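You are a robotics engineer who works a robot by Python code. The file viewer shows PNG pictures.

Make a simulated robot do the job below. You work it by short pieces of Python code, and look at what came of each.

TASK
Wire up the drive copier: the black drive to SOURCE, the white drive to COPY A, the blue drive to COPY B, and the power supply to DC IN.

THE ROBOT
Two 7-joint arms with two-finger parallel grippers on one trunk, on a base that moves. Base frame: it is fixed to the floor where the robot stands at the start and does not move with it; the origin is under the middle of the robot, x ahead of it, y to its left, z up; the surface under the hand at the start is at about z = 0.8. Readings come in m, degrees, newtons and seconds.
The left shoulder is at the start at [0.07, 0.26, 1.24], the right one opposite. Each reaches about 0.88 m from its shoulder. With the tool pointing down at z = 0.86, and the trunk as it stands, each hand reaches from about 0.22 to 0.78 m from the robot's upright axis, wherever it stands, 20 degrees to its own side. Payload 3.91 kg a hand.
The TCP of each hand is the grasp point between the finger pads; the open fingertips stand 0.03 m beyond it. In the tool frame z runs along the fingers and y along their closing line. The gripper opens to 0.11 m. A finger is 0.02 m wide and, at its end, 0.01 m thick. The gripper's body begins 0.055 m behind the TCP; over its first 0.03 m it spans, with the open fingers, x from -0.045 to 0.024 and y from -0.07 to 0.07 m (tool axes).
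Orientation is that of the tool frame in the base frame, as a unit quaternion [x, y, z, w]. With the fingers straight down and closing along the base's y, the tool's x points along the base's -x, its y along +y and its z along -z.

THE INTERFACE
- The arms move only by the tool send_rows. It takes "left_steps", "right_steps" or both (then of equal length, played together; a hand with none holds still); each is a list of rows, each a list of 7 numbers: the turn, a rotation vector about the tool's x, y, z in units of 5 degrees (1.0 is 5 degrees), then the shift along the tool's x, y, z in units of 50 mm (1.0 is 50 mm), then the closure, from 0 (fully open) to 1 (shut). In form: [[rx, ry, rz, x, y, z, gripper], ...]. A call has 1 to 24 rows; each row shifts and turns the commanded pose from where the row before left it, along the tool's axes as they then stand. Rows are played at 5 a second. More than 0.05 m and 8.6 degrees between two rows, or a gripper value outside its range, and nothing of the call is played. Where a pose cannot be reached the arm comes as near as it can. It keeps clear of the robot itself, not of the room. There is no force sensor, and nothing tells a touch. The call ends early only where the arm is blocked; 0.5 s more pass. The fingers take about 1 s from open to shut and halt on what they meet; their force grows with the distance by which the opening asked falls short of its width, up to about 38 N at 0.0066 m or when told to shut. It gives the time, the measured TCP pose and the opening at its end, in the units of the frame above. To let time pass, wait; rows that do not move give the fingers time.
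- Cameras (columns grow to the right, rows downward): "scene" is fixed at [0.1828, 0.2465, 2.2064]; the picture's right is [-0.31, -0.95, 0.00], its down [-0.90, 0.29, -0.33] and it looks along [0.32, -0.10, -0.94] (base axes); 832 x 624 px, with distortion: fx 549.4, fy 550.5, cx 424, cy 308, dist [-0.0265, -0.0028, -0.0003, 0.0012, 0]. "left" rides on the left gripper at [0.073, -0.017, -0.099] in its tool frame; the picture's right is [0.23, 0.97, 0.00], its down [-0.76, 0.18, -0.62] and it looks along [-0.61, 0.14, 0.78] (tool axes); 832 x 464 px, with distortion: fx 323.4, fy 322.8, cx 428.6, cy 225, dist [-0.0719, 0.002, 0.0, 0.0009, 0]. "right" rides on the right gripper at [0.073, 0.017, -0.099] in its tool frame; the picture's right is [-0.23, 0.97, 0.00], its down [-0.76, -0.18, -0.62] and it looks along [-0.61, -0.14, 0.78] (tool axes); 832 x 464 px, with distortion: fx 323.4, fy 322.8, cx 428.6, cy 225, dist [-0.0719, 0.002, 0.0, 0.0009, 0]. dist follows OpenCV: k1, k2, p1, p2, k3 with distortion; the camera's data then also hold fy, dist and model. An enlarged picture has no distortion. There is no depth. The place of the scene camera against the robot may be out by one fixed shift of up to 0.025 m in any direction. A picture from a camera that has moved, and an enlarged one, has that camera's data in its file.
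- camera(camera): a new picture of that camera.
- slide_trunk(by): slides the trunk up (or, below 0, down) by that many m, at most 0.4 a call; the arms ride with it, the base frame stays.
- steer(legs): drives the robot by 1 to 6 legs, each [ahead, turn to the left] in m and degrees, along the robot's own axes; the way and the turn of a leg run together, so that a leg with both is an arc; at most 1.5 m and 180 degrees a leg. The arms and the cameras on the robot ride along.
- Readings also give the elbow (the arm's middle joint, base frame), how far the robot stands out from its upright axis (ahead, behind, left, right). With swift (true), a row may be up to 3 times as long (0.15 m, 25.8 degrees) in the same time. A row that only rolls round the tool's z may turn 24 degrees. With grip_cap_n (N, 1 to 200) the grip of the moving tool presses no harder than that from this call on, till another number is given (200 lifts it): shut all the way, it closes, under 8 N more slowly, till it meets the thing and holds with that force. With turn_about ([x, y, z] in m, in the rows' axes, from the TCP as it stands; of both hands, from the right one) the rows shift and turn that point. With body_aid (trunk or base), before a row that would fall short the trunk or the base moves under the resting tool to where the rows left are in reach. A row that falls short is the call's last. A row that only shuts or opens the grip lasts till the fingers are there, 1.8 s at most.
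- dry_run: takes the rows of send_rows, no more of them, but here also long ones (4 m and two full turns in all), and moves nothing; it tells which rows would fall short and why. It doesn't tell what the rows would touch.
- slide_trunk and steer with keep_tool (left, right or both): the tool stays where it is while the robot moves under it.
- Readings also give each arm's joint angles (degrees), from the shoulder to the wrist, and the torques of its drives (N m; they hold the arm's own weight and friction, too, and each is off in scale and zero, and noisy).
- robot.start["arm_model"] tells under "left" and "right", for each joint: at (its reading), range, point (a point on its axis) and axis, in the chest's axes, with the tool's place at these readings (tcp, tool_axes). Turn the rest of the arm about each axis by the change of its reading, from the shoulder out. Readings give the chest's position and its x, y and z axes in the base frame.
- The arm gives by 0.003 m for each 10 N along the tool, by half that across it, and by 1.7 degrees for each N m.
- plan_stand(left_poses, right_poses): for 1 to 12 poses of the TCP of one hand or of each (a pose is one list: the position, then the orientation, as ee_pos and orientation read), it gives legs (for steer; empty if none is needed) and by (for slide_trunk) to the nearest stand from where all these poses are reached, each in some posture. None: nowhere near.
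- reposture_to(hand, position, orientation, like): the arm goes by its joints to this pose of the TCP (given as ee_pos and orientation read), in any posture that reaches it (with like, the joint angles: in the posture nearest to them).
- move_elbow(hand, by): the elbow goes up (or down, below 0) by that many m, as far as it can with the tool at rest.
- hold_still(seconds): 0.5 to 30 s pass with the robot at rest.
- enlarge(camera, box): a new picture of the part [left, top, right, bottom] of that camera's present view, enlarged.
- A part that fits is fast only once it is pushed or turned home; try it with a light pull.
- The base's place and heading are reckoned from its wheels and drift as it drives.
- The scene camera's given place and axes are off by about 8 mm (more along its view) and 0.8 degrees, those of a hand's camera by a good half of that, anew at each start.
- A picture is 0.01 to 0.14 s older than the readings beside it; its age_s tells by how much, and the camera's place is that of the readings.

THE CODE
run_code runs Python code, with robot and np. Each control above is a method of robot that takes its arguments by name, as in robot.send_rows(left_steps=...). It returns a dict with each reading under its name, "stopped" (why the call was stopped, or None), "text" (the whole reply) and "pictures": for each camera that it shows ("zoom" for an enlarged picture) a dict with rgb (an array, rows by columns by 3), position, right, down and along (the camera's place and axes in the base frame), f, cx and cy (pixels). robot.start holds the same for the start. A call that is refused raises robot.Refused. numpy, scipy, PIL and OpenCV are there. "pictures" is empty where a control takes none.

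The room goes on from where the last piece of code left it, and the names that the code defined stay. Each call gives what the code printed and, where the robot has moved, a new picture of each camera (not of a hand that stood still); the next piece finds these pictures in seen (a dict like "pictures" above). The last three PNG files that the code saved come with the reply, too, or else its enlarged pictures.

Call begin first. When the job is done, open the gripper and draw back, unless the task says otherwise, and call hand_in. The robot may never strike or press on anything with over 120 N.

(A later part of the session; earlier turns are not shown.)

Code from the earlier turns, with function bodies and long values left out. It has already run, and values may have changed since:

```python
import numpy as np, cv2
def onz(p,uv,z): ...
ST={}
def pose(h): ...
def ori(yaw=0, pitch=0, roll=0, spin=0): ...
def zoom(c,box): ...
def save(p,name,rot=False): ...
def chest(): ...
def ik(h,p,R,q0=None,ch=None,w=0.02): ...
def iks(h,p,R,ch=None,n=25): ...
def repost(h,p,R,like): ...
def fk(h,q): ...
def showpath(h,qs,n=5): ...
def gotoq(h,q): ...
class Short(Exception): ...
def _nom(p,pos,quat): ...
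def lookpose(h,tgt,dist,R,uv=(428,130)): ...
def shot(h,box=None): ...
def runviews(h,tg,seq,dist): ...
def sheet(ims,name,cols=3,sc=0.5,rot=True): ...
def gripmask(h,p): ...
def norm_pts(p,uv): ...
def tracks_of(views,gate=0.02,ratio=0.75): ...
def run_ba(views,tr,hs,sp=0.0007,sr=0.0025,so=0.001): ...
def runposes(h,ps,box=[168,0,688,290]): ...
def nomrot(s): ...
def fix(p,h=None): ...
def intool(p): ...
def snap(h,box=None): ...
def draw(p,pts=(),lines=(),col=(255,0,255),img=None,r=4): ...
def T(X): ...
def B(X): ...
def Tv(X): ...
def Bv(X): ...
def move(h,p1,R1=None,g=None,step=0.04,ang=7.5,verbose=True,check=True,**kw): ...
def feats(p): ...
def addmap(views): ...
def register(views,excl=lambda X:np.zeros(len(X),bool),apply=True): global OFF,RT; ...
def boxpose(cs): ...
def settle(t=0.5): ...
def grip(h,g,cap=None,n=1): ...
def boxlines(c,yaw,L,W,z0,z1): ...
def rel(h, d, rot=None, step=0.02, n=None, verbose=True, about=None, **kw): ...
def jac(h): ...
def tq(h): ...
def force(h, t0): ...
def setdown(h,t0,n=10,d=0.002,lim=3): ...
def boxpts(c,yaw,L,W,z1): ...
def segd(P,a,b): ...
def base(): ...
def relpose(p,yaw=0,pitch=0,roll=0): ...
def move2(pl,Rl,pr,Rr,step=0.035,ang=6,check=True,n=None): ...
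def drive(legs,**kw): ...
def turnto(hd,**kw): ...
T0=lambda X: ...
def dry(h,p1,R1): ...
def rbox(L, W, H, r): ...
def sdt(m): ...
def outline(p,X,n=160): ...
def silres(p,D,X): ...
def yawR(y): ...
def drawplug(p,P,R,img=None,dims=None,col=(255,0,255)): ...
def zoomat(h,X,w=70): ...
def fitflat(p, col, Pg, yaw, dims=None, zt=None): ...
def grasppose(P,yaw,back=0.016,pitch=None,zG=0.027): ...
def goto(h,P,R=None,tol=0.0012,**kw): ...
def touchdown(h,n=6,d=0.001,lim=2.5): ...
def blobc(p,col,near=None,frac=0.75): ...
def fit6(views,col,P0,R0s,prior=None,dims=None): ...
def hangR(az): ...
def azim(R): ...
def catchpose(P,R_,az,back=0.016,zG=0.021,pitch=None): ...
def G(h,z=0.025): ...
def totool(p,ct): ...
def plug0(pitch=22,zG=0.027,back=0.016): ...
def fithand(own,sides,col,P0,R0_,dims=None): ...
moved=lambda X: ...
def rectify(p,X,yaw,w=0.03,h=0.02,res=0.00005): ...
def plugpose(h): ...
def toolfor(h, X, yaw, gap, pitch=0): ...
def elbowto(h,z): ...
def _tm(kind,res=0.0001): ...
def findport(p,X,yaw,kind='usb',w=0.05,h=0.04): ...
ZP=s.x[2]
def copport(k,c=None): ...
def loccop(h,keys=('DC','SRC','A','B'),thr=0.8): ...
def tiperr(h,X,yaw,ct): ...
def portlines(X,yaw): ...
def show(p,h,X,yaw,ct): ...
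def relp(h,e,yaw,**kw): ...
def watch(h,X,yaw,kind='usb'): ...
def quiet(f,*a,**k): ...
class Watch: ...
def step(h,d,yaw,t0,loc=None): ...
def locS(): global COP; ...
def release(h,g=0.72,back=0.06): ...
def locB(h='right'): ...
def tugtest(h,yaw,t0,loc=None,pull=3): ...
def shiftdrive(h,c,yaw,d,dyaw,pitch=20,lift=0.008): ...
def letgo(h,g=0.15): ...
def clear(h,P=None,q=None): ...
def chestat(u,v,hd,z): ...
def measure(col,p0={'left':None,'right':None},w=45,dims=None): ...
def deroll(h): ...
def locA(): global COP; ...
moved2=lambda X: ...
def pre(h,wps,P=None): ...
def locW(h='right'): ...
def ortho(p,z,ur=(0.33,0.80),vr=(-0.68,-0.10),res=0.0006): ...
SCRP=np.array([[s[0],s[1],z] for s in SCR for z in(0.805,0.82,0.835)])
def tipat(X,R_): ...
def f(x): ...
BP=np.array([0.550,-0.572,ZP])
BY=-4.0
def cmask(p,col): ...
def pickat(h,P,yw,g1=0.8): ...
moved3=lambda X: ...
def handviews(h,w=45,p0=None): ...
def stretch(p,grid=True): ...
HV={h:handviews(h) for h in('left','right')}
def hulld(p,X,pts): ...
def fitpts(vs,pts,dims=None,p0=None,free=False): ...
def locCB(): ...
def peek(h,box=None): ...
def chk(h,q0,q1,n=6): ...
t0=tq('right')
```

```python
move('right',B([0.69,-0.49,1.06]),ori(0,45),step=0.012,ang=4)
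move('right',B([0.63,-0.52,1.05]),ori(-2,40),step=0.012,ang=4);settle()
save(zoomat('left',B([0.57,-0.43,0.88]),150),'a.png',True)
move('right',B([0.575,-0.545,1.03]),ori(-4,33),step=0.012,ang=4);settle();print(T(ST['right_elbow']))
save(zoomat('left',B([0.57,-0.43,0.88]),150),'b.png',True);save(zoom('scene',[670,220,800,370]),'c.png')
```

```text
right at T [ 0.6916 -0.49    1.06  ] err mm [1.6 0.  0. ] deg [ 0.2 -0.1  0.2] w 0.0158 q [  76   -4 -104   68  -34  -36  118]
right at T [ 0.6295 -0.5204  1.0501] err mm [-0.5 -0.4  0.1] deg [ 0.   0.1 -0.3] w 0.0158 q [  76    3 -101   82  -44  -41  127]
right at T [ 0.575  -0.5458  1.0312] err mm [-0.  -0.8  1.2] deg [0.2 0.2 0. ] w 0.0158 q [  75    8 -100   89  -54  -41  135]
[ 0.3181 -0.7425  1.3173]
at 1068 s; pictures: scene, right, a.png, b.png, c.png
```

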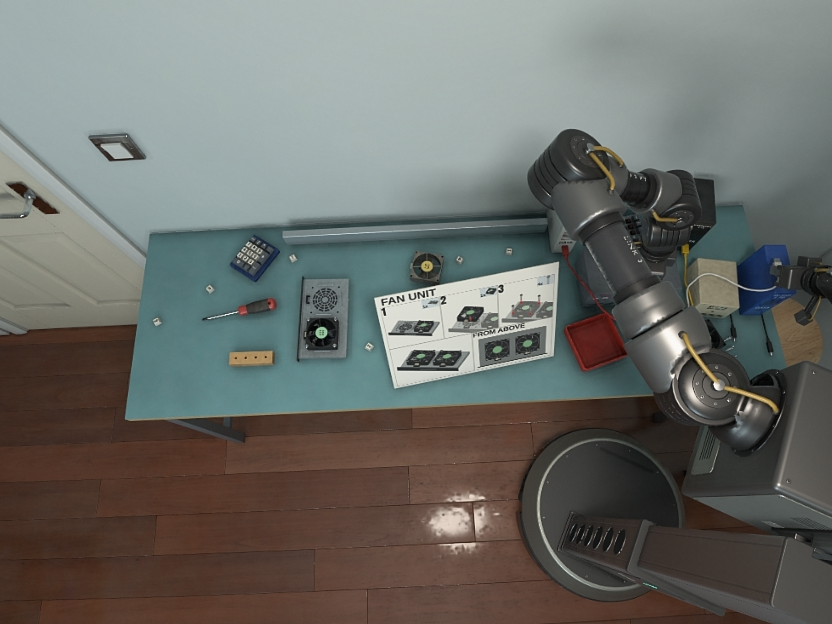

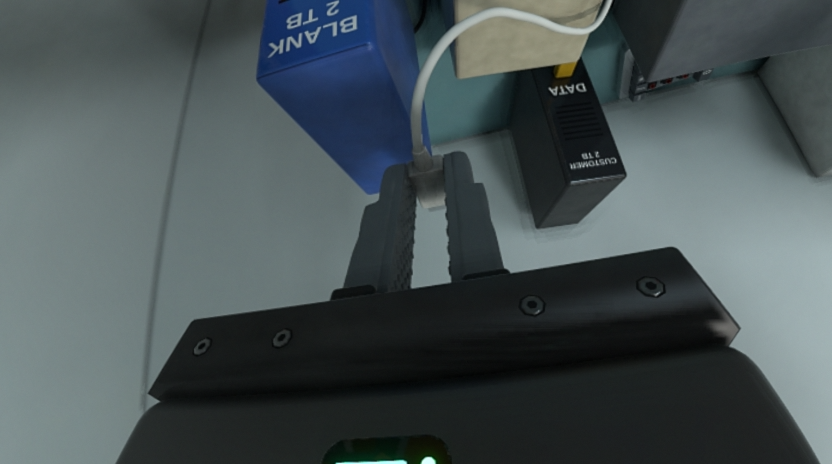

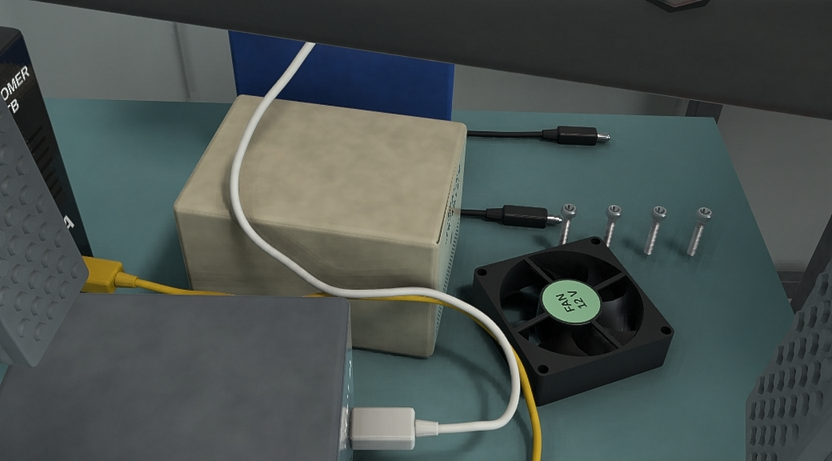

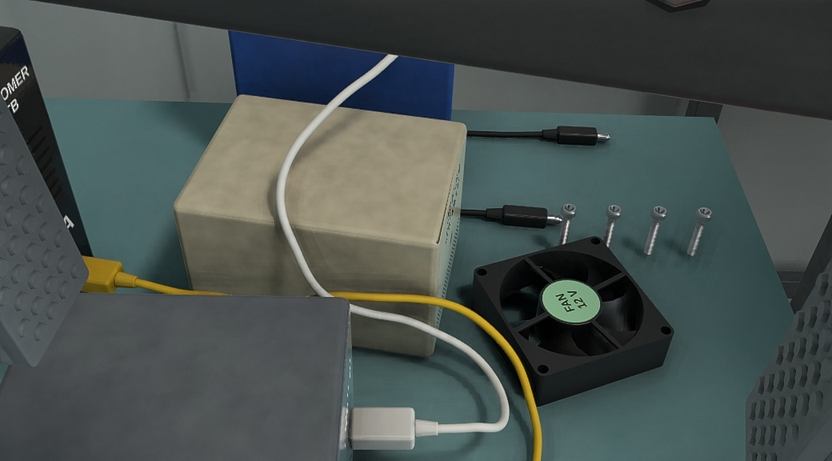

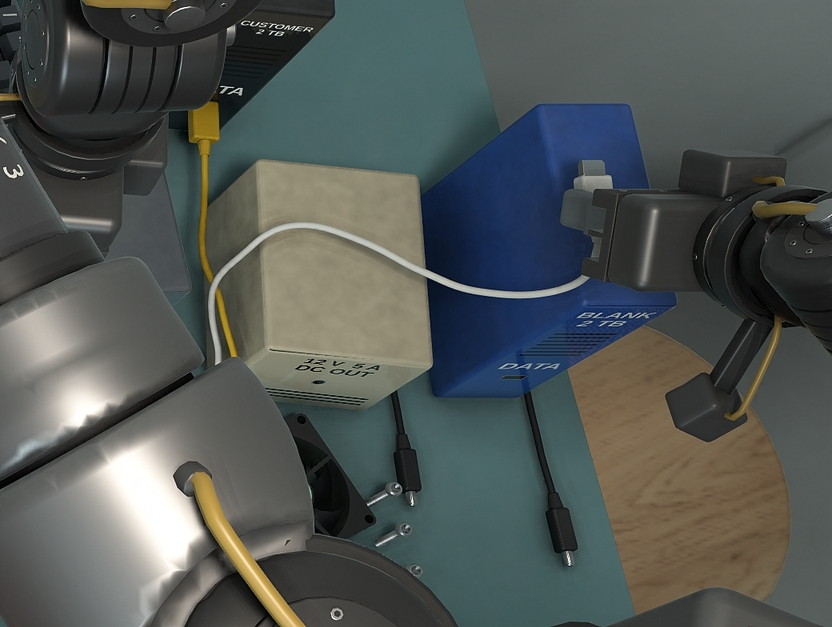

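```python
Pf,Rf=toolfor('right',B(BP),BY,0.012);print(T(Pf))
move('right',B([0.52,-0.56,0.995]),ori(-4,27),step=0.012,ang=4)
move('right',Pf+Bv([0,0,0.07]),Rf,step=0.012,ang=4);settle()
save(zoomat('left',B([0.57,-0.45,0.88]),150),'b.png',True);save(zoom('scene',[670,220,800,370]),'c.png')
z=zoomat('right',B(BP),80);uv,sc=findport(z,B(BP),BY);print(sc,T(onz(z,uv,ZP)));OBS=[(z,uv)];save(z,'a.png',True)
```

```text
[ 0.5001 -0.5685  0.8706]
right at T [ 0.5219 -0.5583  0.9965] err mm [1.9 1.7 1.5] deg [-0.3 -0.3 -0.1] w 0.0158 q [  72   12 -102   94  -57  -41  138]
right at T [ 0.4977 -0.5698  0.9379] err mm [-2.4 -1.3 -2.7] deg [-0.1  0.4  0.2] w 0.0158 q [  68   12 -105   89  -52  -37  132]
0.5132163166999817 [ 0.5462 -0.57    0.8454]
at 1071 s; pictures: scene, right, b.png, c.png, a.png
```

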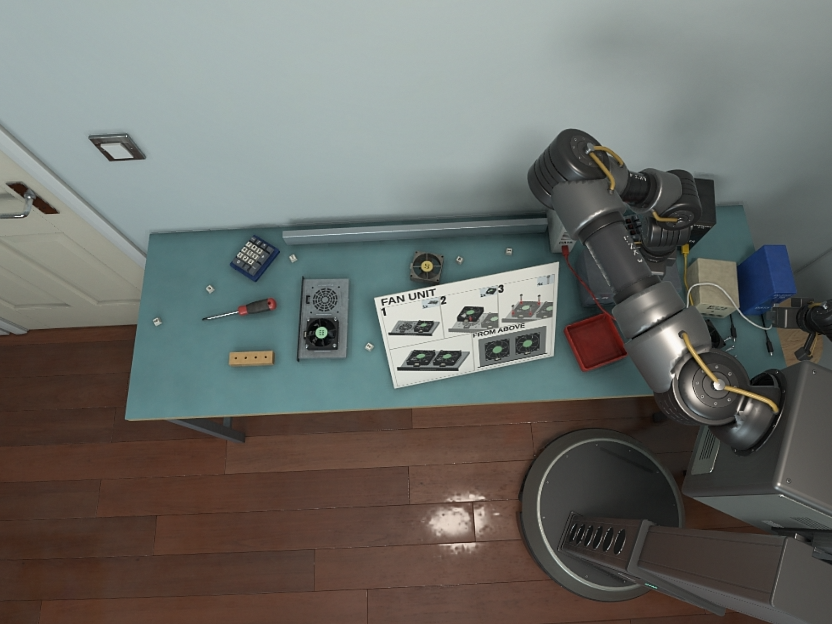

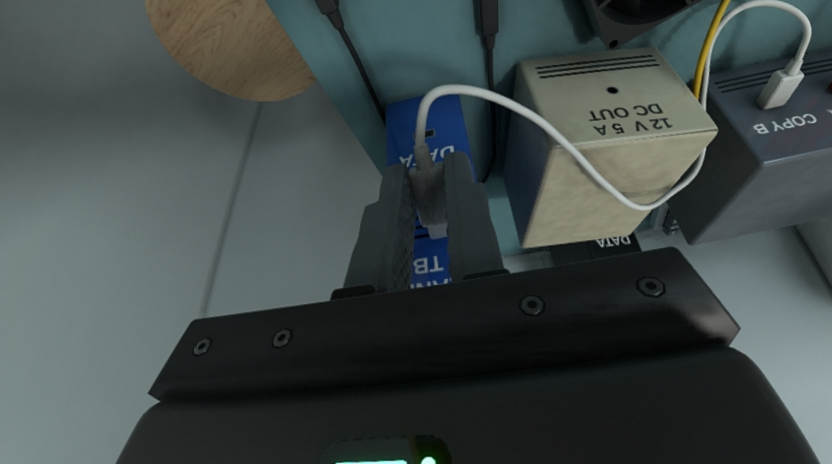

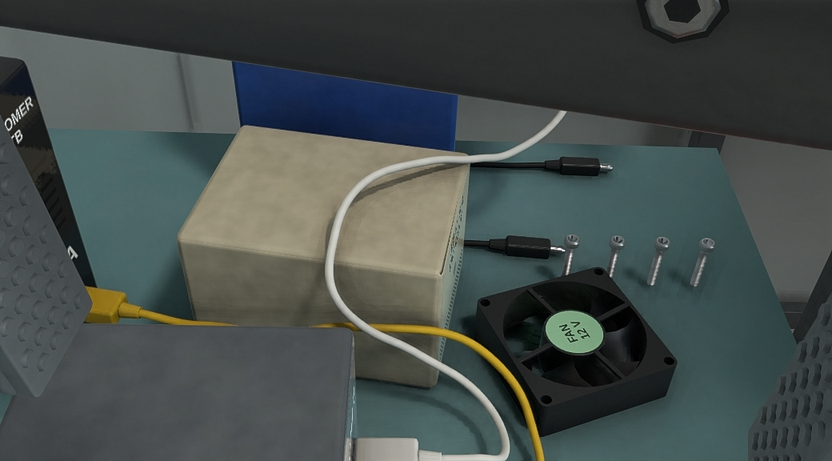

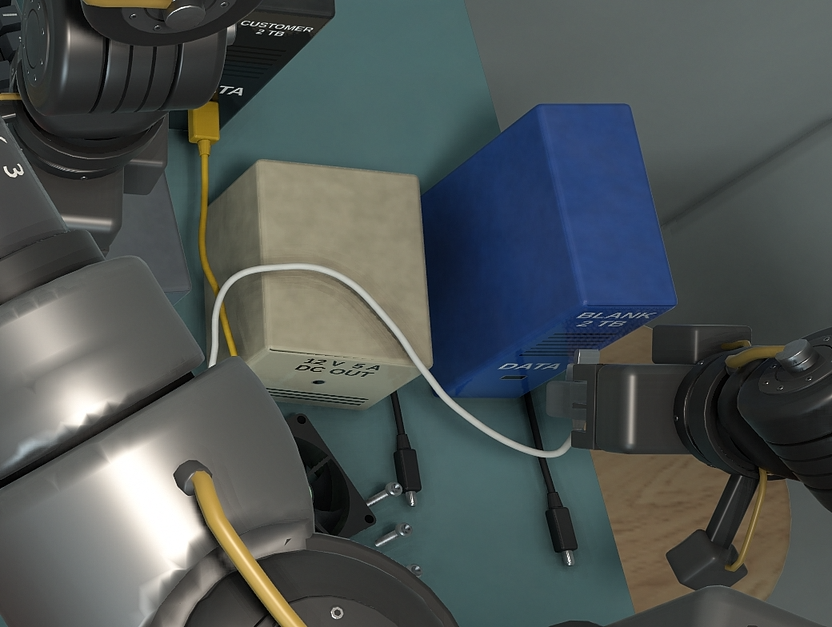

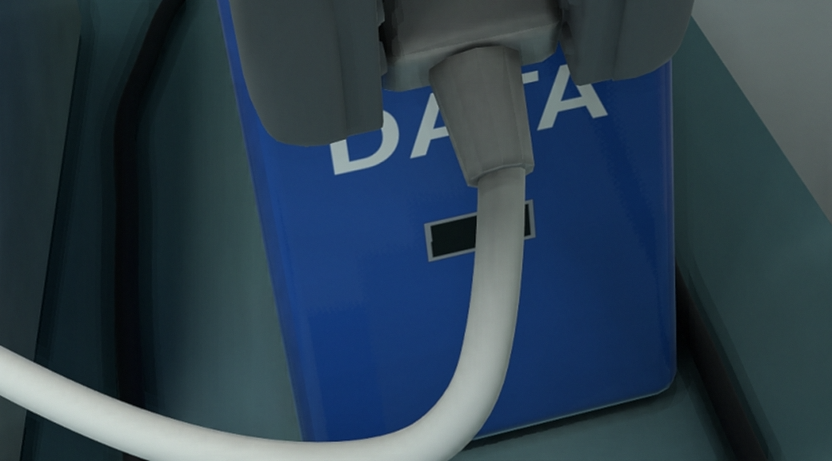

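```python
print(T(onz(z,(350.5,229.5),ZP)))
for n,uv in(('bottom L',(831-305,460-470)),('bottom R',(831-676,460-392))):print(n,T(onz(z,uv,0.803)))
BP=T(onz(z,(350.5,229.5),ZP));Pf,Rf=toolfor('right',B(BP),BY,0.012)
move('right',Pf+Bv([0,-0.012,0.035]),Rf,step=0.008,ang=4);settle();print(clear('right',SCRP))
save(zoomat('left',B([0.56,-0.48,0.87]),120),'b.png',True);save(zoom('scene',[670,220,800,370]),'c.png')
```

```text
[ 0.5456 -0.5771  0.8454]
bottom L [ 0.551  -0.5493  0.803 ]
bottom R [ 0.5451 -0.6039  0.803 ]
right at T [ 0.4949 -0.5862  0.9071] err mm [-0.9 -0.5  1.5] deg [-0.1  0.4  0.3] w 0.0158 q [  65   14 -107   85  -46  -36  126]
{'upper': 460, 'fore': 297, 'wrist': 174, 'body': 113, 'cam': 132, 'fing': 86}
at 1073 s; pictures: scene, right, b.png, c.png
```

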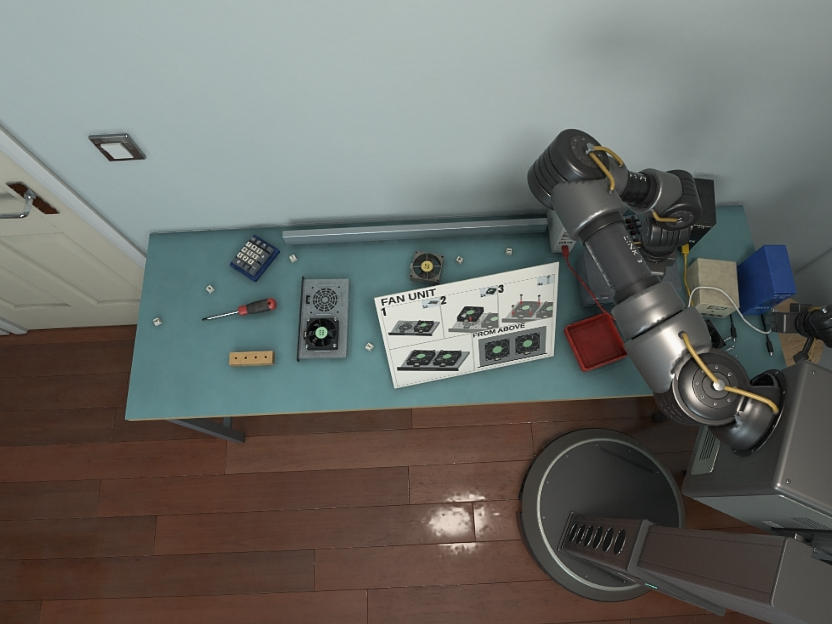

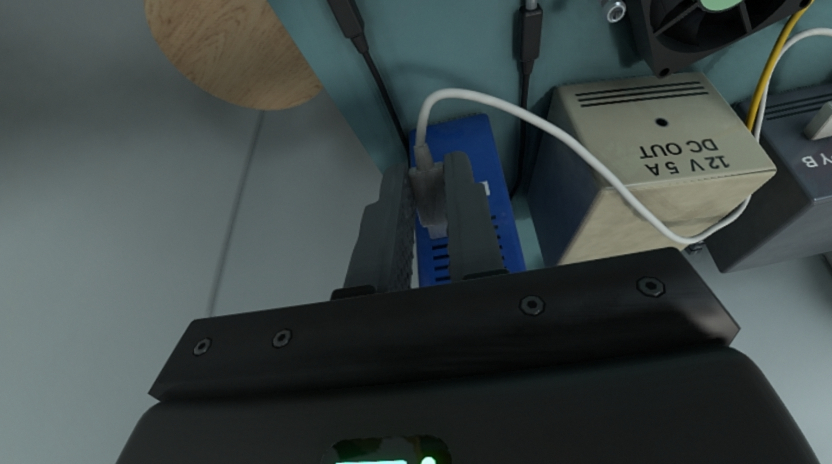

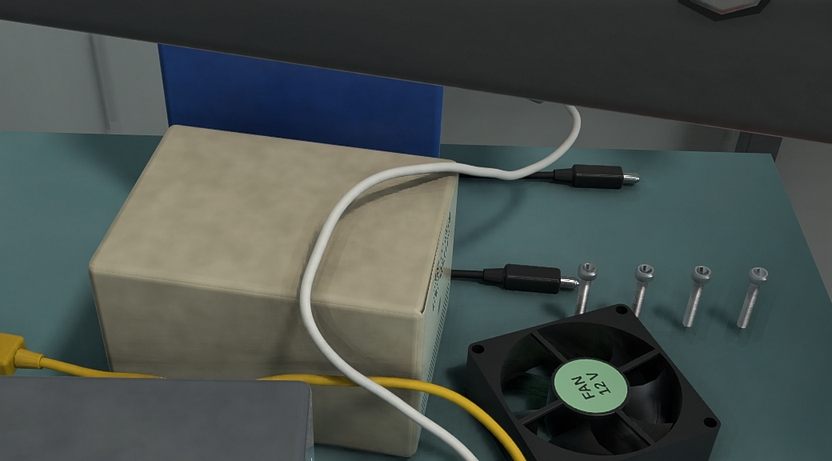

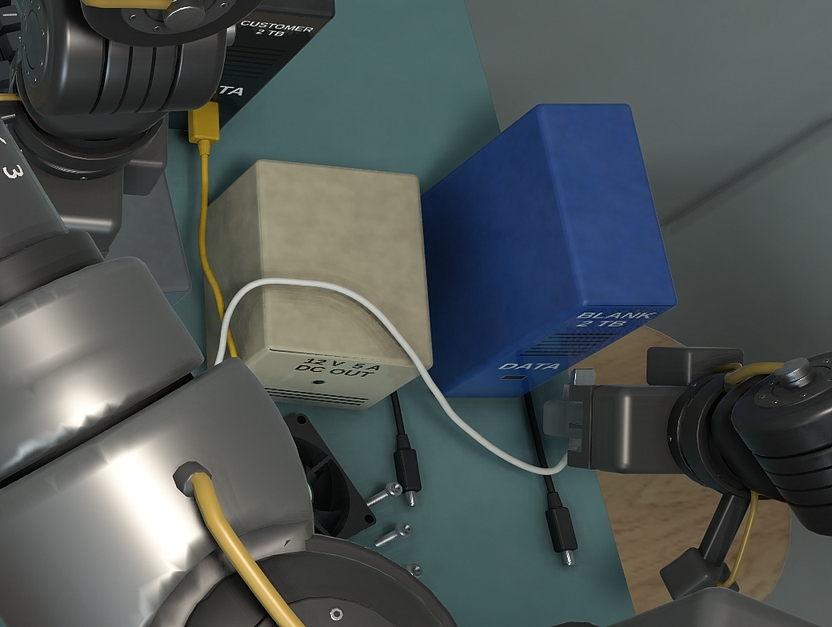

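```python
goto('right',Pf+Bv([0,0.003,0.0]),Rf,step=0.007);print(clear('right',SCRP))
z=zoomat('right',B(BP),70);uv,sc=findport(z,B(BP),BY,'usb',0.034,0.026);X=T(onz(z,uv,ZP));print(sc,X)
tiperr('right',B(X),BY,z['ctool'])
save(show(z,'right',B(X),BY,z['ctool']),'a.png',True)
save(zoomat('left',B([0.56,-0.48,0.87]),120),'b.png',True);save(zoom('scene',[670,220,800,370]),'c.png')
```

```text
right at T [ 0.496  -0.5702  0.8699] err mm [ 0.2  0.5 -0.7] w 0.0158 q [  61   11 -109   78  -40  -37  122]
{'upper': 430, 'fore': 256, 'wrist': 133, 'body': 73, 'cam': 91, 'fing': 60}
0.23972287774085999 [ 0.5366 -0.5689  0.8454]
  port - tip (along, left, up) mm [2.18 3.13 2.48] plug angles [-0.2 -0.3 -0.2]
at 1077 s; pictures: scene, right, a.png, b.png, c.png
```

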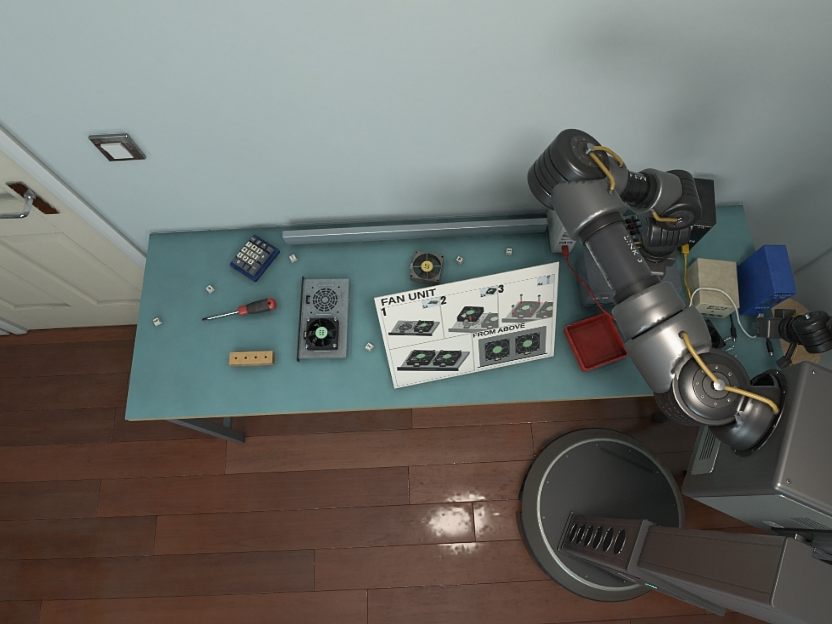

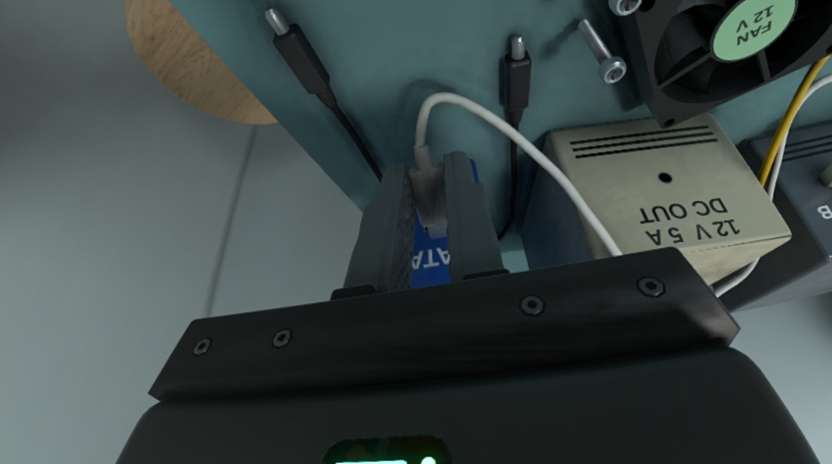

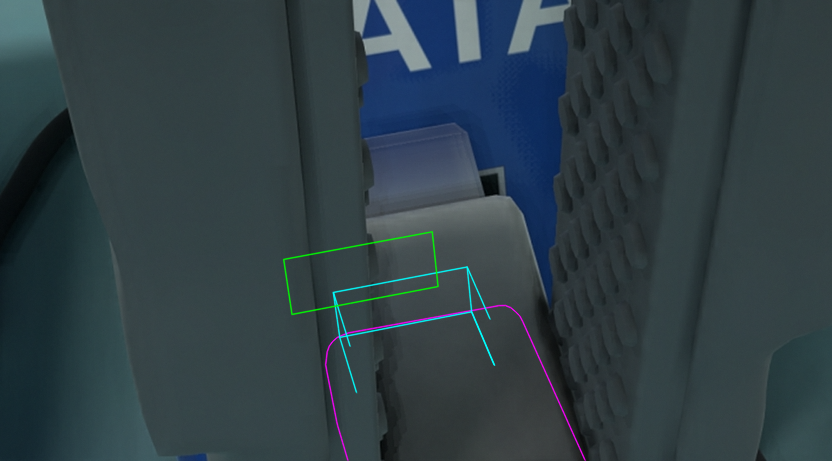

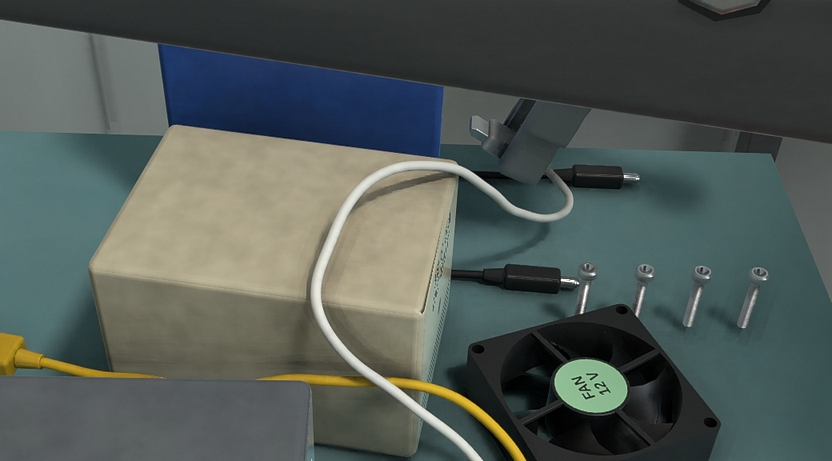

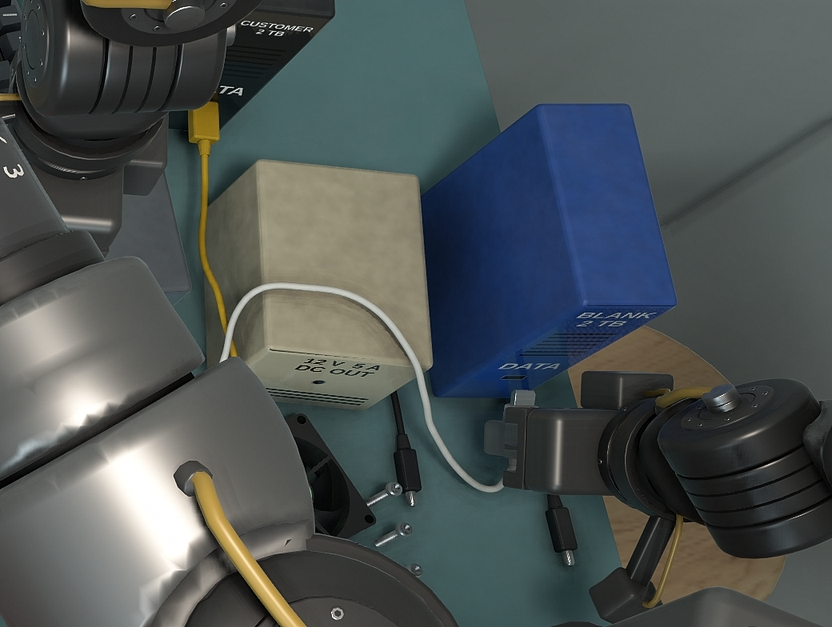

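```python
Rl=ori(BY,22)
rel('right',[-0.003,0,0.0],n=1)
move('right',B([0.495,-0.574,0.95]),Rl,step=0.012)
move('right',B([0.50,-0.574,1.035]),Rl,step=0.012);settle()
save(zoom('scene',[670,220,800,370]),'a.png')
goto('right',B([0.585,-0.579,1.03]),Rl,step=0.012)
save(zoom('scene',[670,220,800,370]),'b.png')
move('left',B([0.59,-0.30,1.06]),ori(-100,25),step=0.02);settle()
save(zoomat('left',B([0.595,-0.579,0.985]),60),'c.png',True)
```

```text
right at T [ 0.4927 -0.5699  0.8702] moved mm [-3.2  0.2  0.3] w 0.0158
right at T [ 0.4948 -0.5746  0.9483] err mm [-0.2 -0.6 -1.7] deg [-0.1  0.2  0.3] w 0.0158 q [  68   14 -104   91  -54  -38  133]
right at T [ 0.5001 -0.573   1.0358] err mm [0.1 1.  0.8] deg [-0.1  0.1 -0.2] w 0.0158 q [ 76  14 -98 100 -68 -34 146]
right at T [ 0.5838 -0.5795  1.0308] err mm [-1.2 -0.5  0.8] w 0.0158 q [ 77   7 -98  77 -61 -26 131]
left at T [ 0.5918 -0.3014  1.0583] err mm [ 1.8 -1.4 -1.7] deg [ 0.3 -0.7 -0.2] w 0.1098 q [  88   50 -115  115  -41   -8   77]
at 1088 s; pictures: scene, right, left, a.png, b.png, c.png
```

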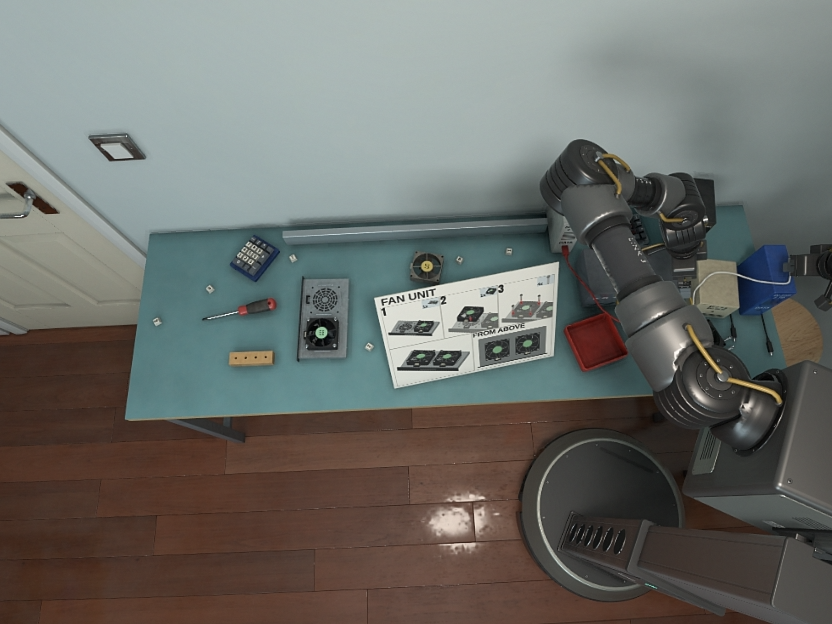

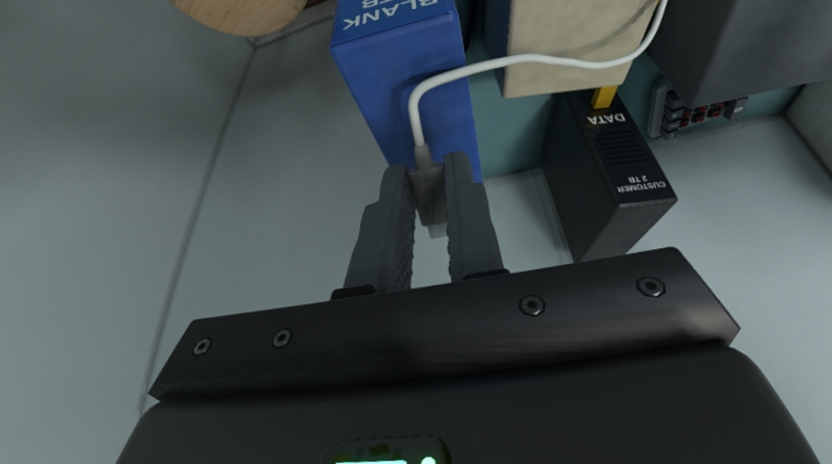

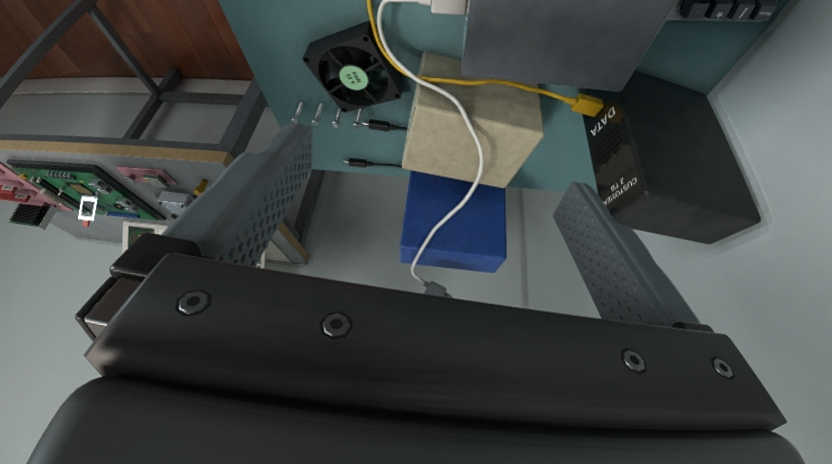

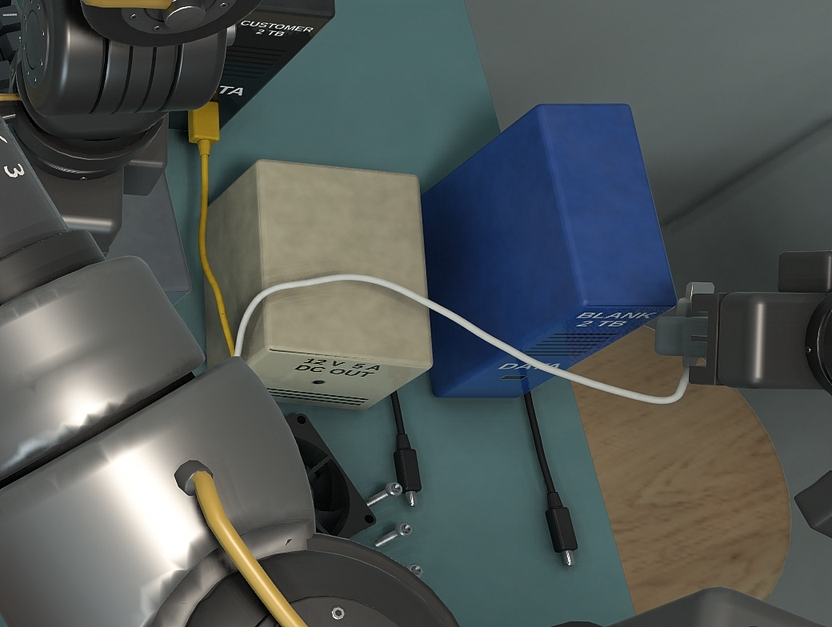

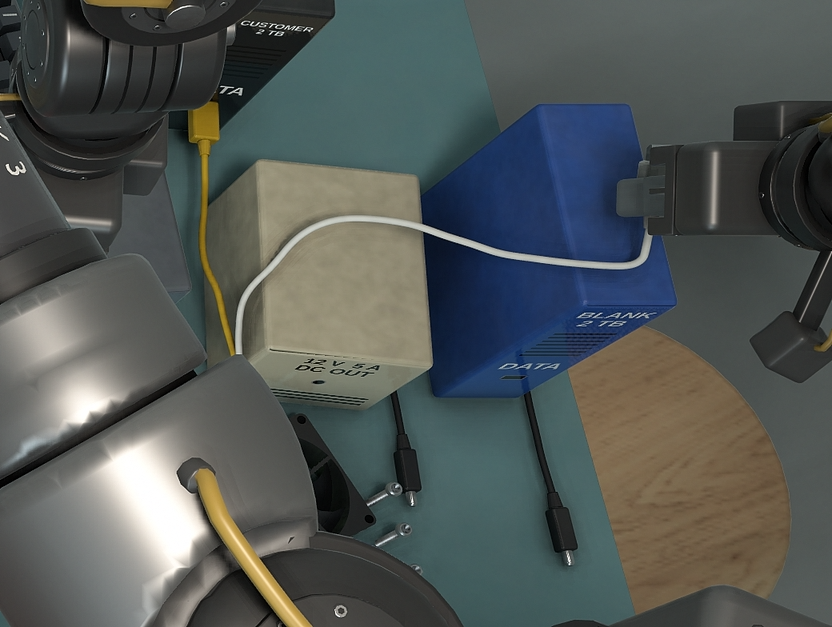

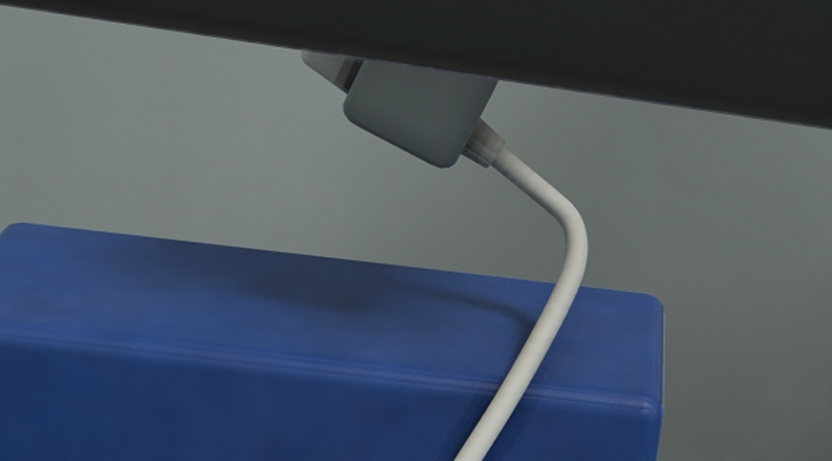

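```python
move('left',B([0.59,-0.36,1.04]),ori(-100,30),step=0.02)
goto('right',B([0.59,-0.579,0.999]),Rl,step=0.008)
touchdown('right',n=9)
save(zoomat('left',B([0.595,-0.579,0.975]),60),'c.png',True);save(zoom('scene',[670,220,800,370]),'b.png')
```

```text
left at T [ 0.5893 -0.3583  1.042 ] err mm [-0.7  1.7  2. ] deg [-0.1  0.2  0.1] w 0.1098 q [  83   44 -114  109  -34   -8   76]
right at T [ 0.5892 -0.5779  1.0002] err mm [-0.8  1.1  1.2] w 0.0159 q [ 74   5 -99  72 -57 -26 126]
  z 1.0002 [ 2.2  0.5 -2.6]
at 1095 s; pictures: scene, right, left, c.png, b.png
```

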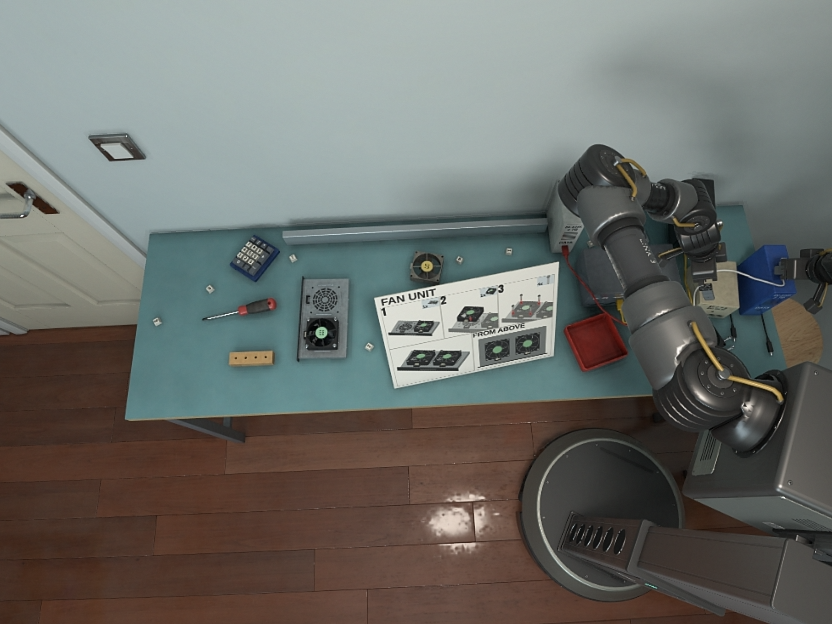

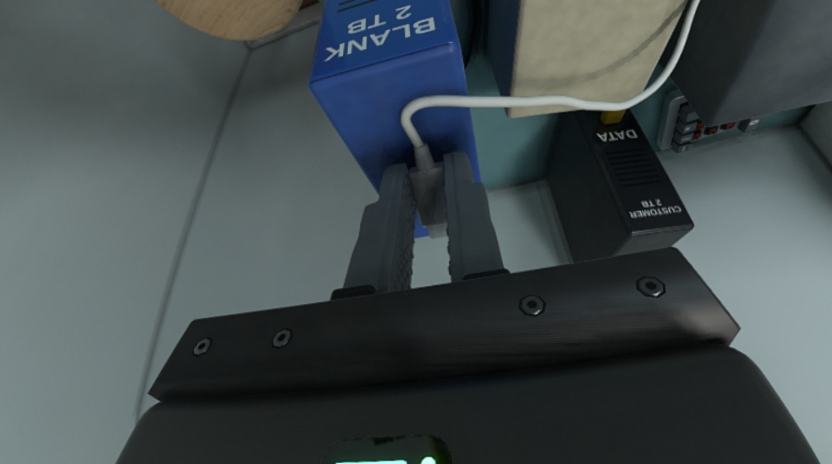

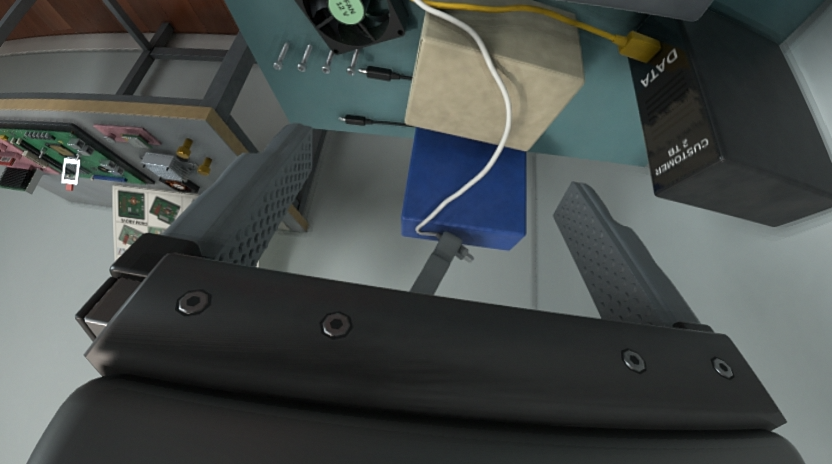

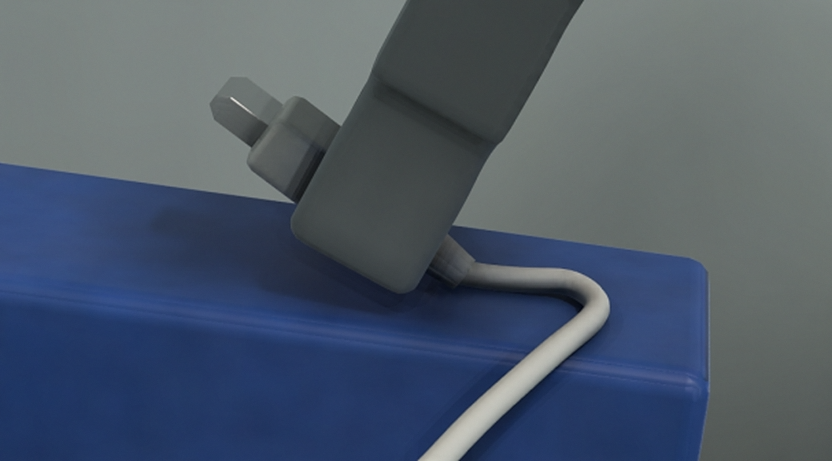

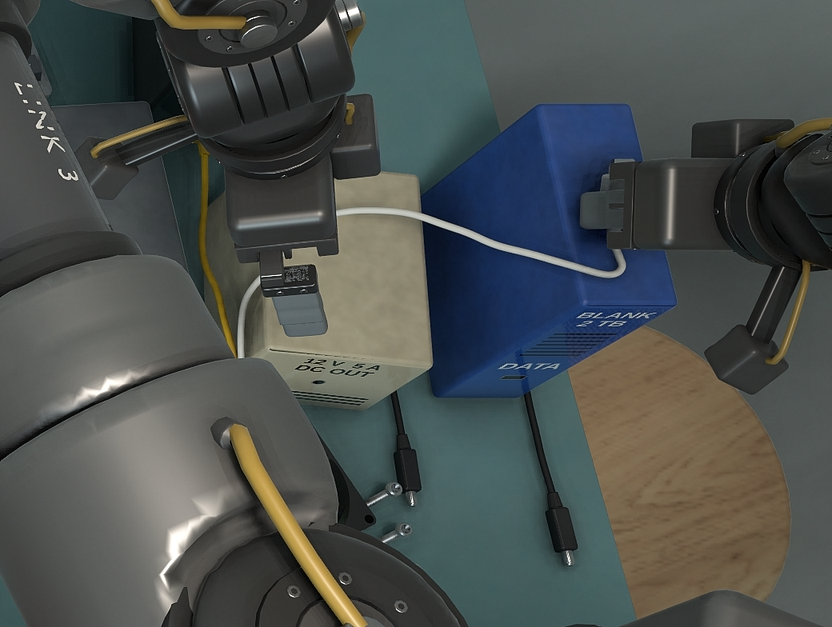

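```python
grip('right',1.0,cap=5,n=5);settle();t0=tq('right');ims=[]
for i in range(8):
    rel('right',[0,0,-0.001],n=1,verbose=False);settle();F=force('right',t0);zz=T(pose('right')[0])[2];print(zz.round(4),F.round(1))
    if F[2]<-4 and zz<0.995:break
ims.append(zoomat('left',B([0.595,-0.579,0.975]),45))
grip('right',0.815,cap=200);settle(1.0)
ims.append(zoomat('left',B([0.595,-0.579,0.975]),45));ims.append(snap('right',[365,130,515,213]))
sheet(ims,'a.png',2,0.7)
```

```text
right width 0.0166 None
0.9979 [-0.4 -1.3 -1.5]
0.9979 [-0.8  0.3 -3.4]
0.9979 [-3.1 -0.9 -4.7]
0.9979 [-2.9  0.3 -7.2]
0.9979 [-1.9 -0.7 -9.9]
0.9979 [  0.3  -1.2 -11.6]
0.9979 [ -2.2  -1.  -13.3]
0.9979 [ -1.1   0.8 -16.1]
right width 0.0213 None
at 1105 s; pictures: scene, right, a.png
```

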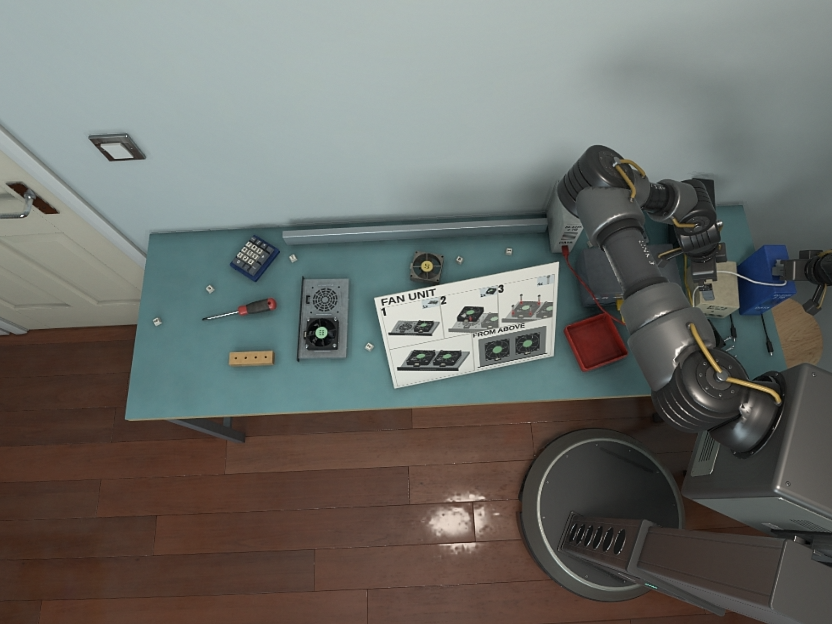

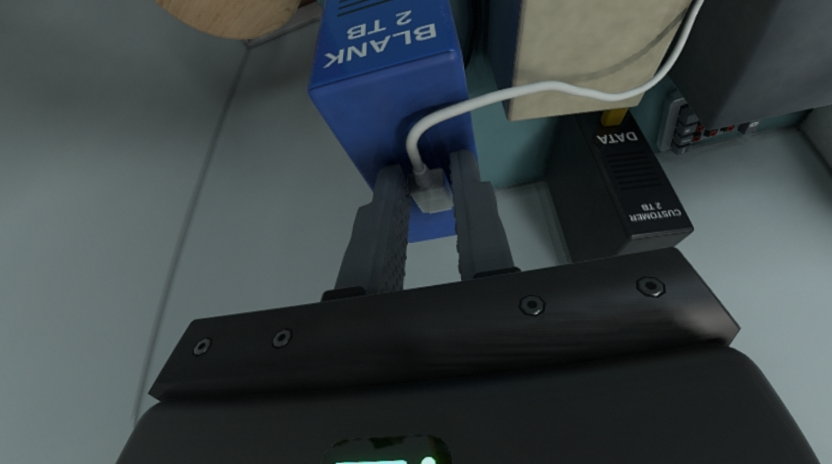

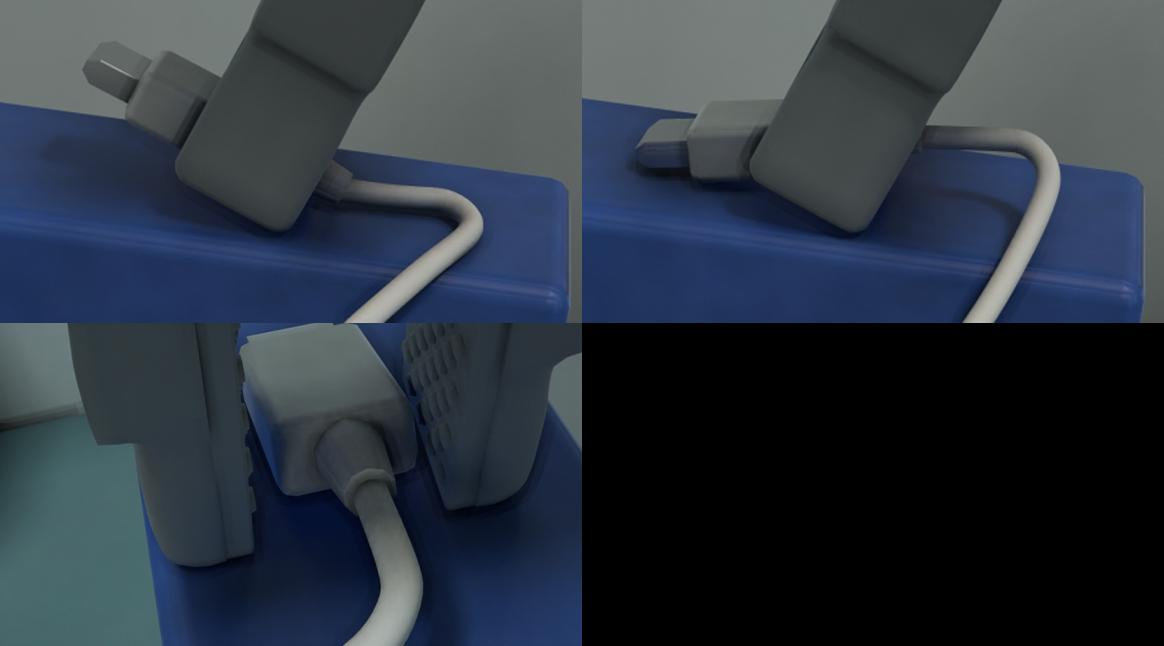

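```python
rel('right',[0,0,0.0075],n=3);settle();print(force('right',t0).round(1))
grip('right',0.78)
relp('right',[0.006,0,0.0003],BY,n=2);settle();print(force('right',t0).round(1))
ims=[zoomat('left',B([0.60,-0.579,0.975]),45),snap('right',[365,140,515,223])];sheet(ims,'a.png',2,0.8)
```

```text
right at T [ 0.5901 -0.5765  0.9988] moved mm [ 0.3 -0.   0. ] w 0.0213
[-1.3 -2.  -0.6]
right width 0.024 None
[ 4.7 -1.1  0. ]
at 1109 s; pictures: scene, right, a.png
```

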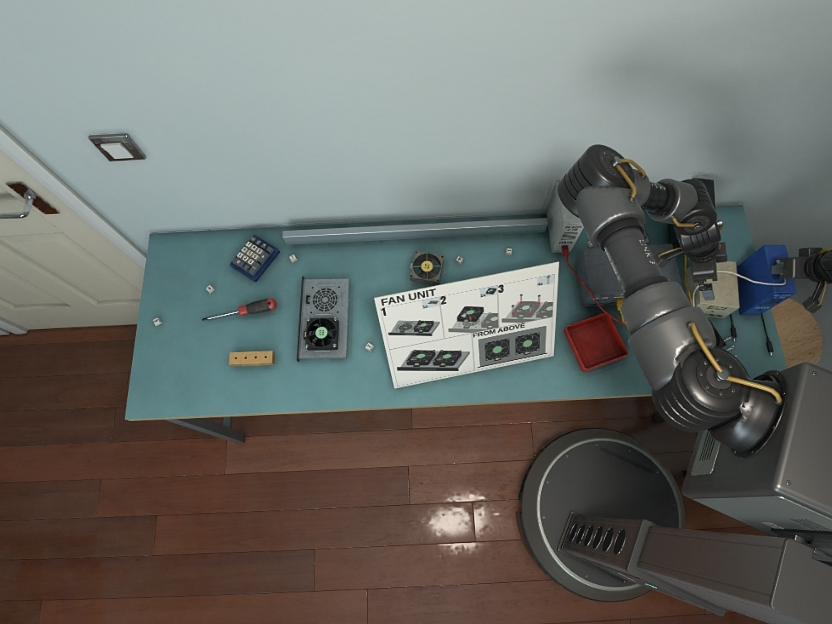

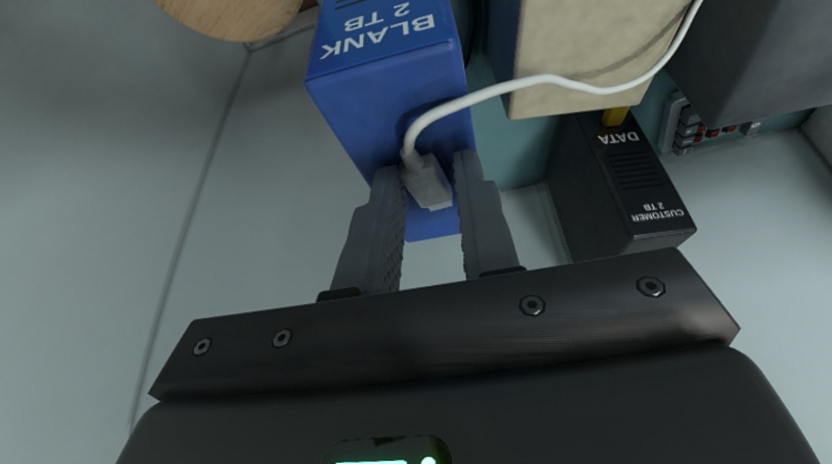

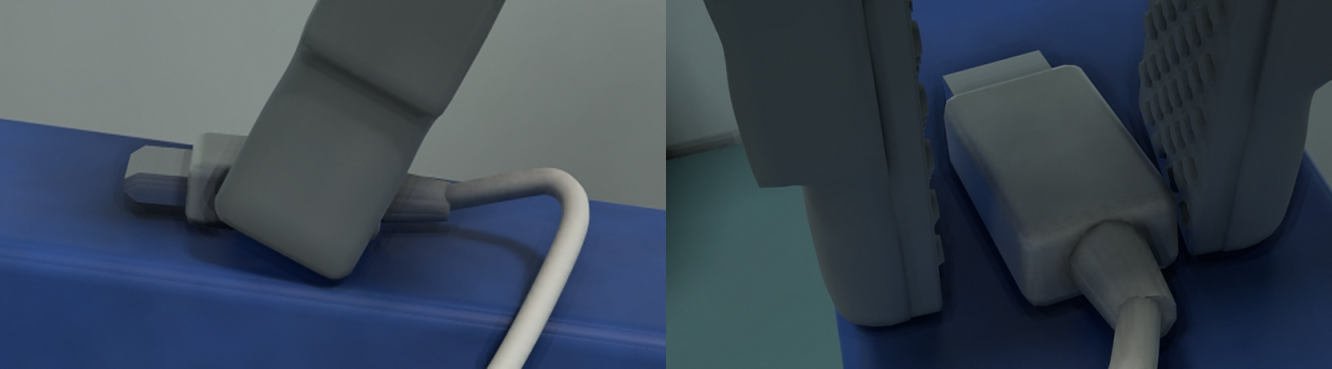

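```python
relp('right',[-0.002,0,0.0008],BY,n=1);relp('right',[-0.003,0,0.0],BY,n=1);settle();print(force('right',t0).round(1))
ims=[zoomat('left',B([0.60,-0.579,0.975]),45)]
grip('right',1.0,cap=6,n=8);settle();grip('right',1.0,cap=200,n=4);settle()
ims.append(zoomat('left',B([0.60,-0.579,0.975]),45));sheet(ims,'a.png',2,0.8)
rel('right',[0,0,0.012],n=3);settle()
HV['right']=handviews('right',w=28);save(np.vstack([stretch(v) for v in HV['right']]),'b.png')
```

```text
[-3.  -1.9  1.3]
right width 0.0164 None
right width 0.0162 None
right at T [ 0.589  -0.5781  1.007 ] moved mm [-1.7 -0.4  8.4] w 0.0161
at 1117 s; pictures: scene, right, a.png, b.png
```

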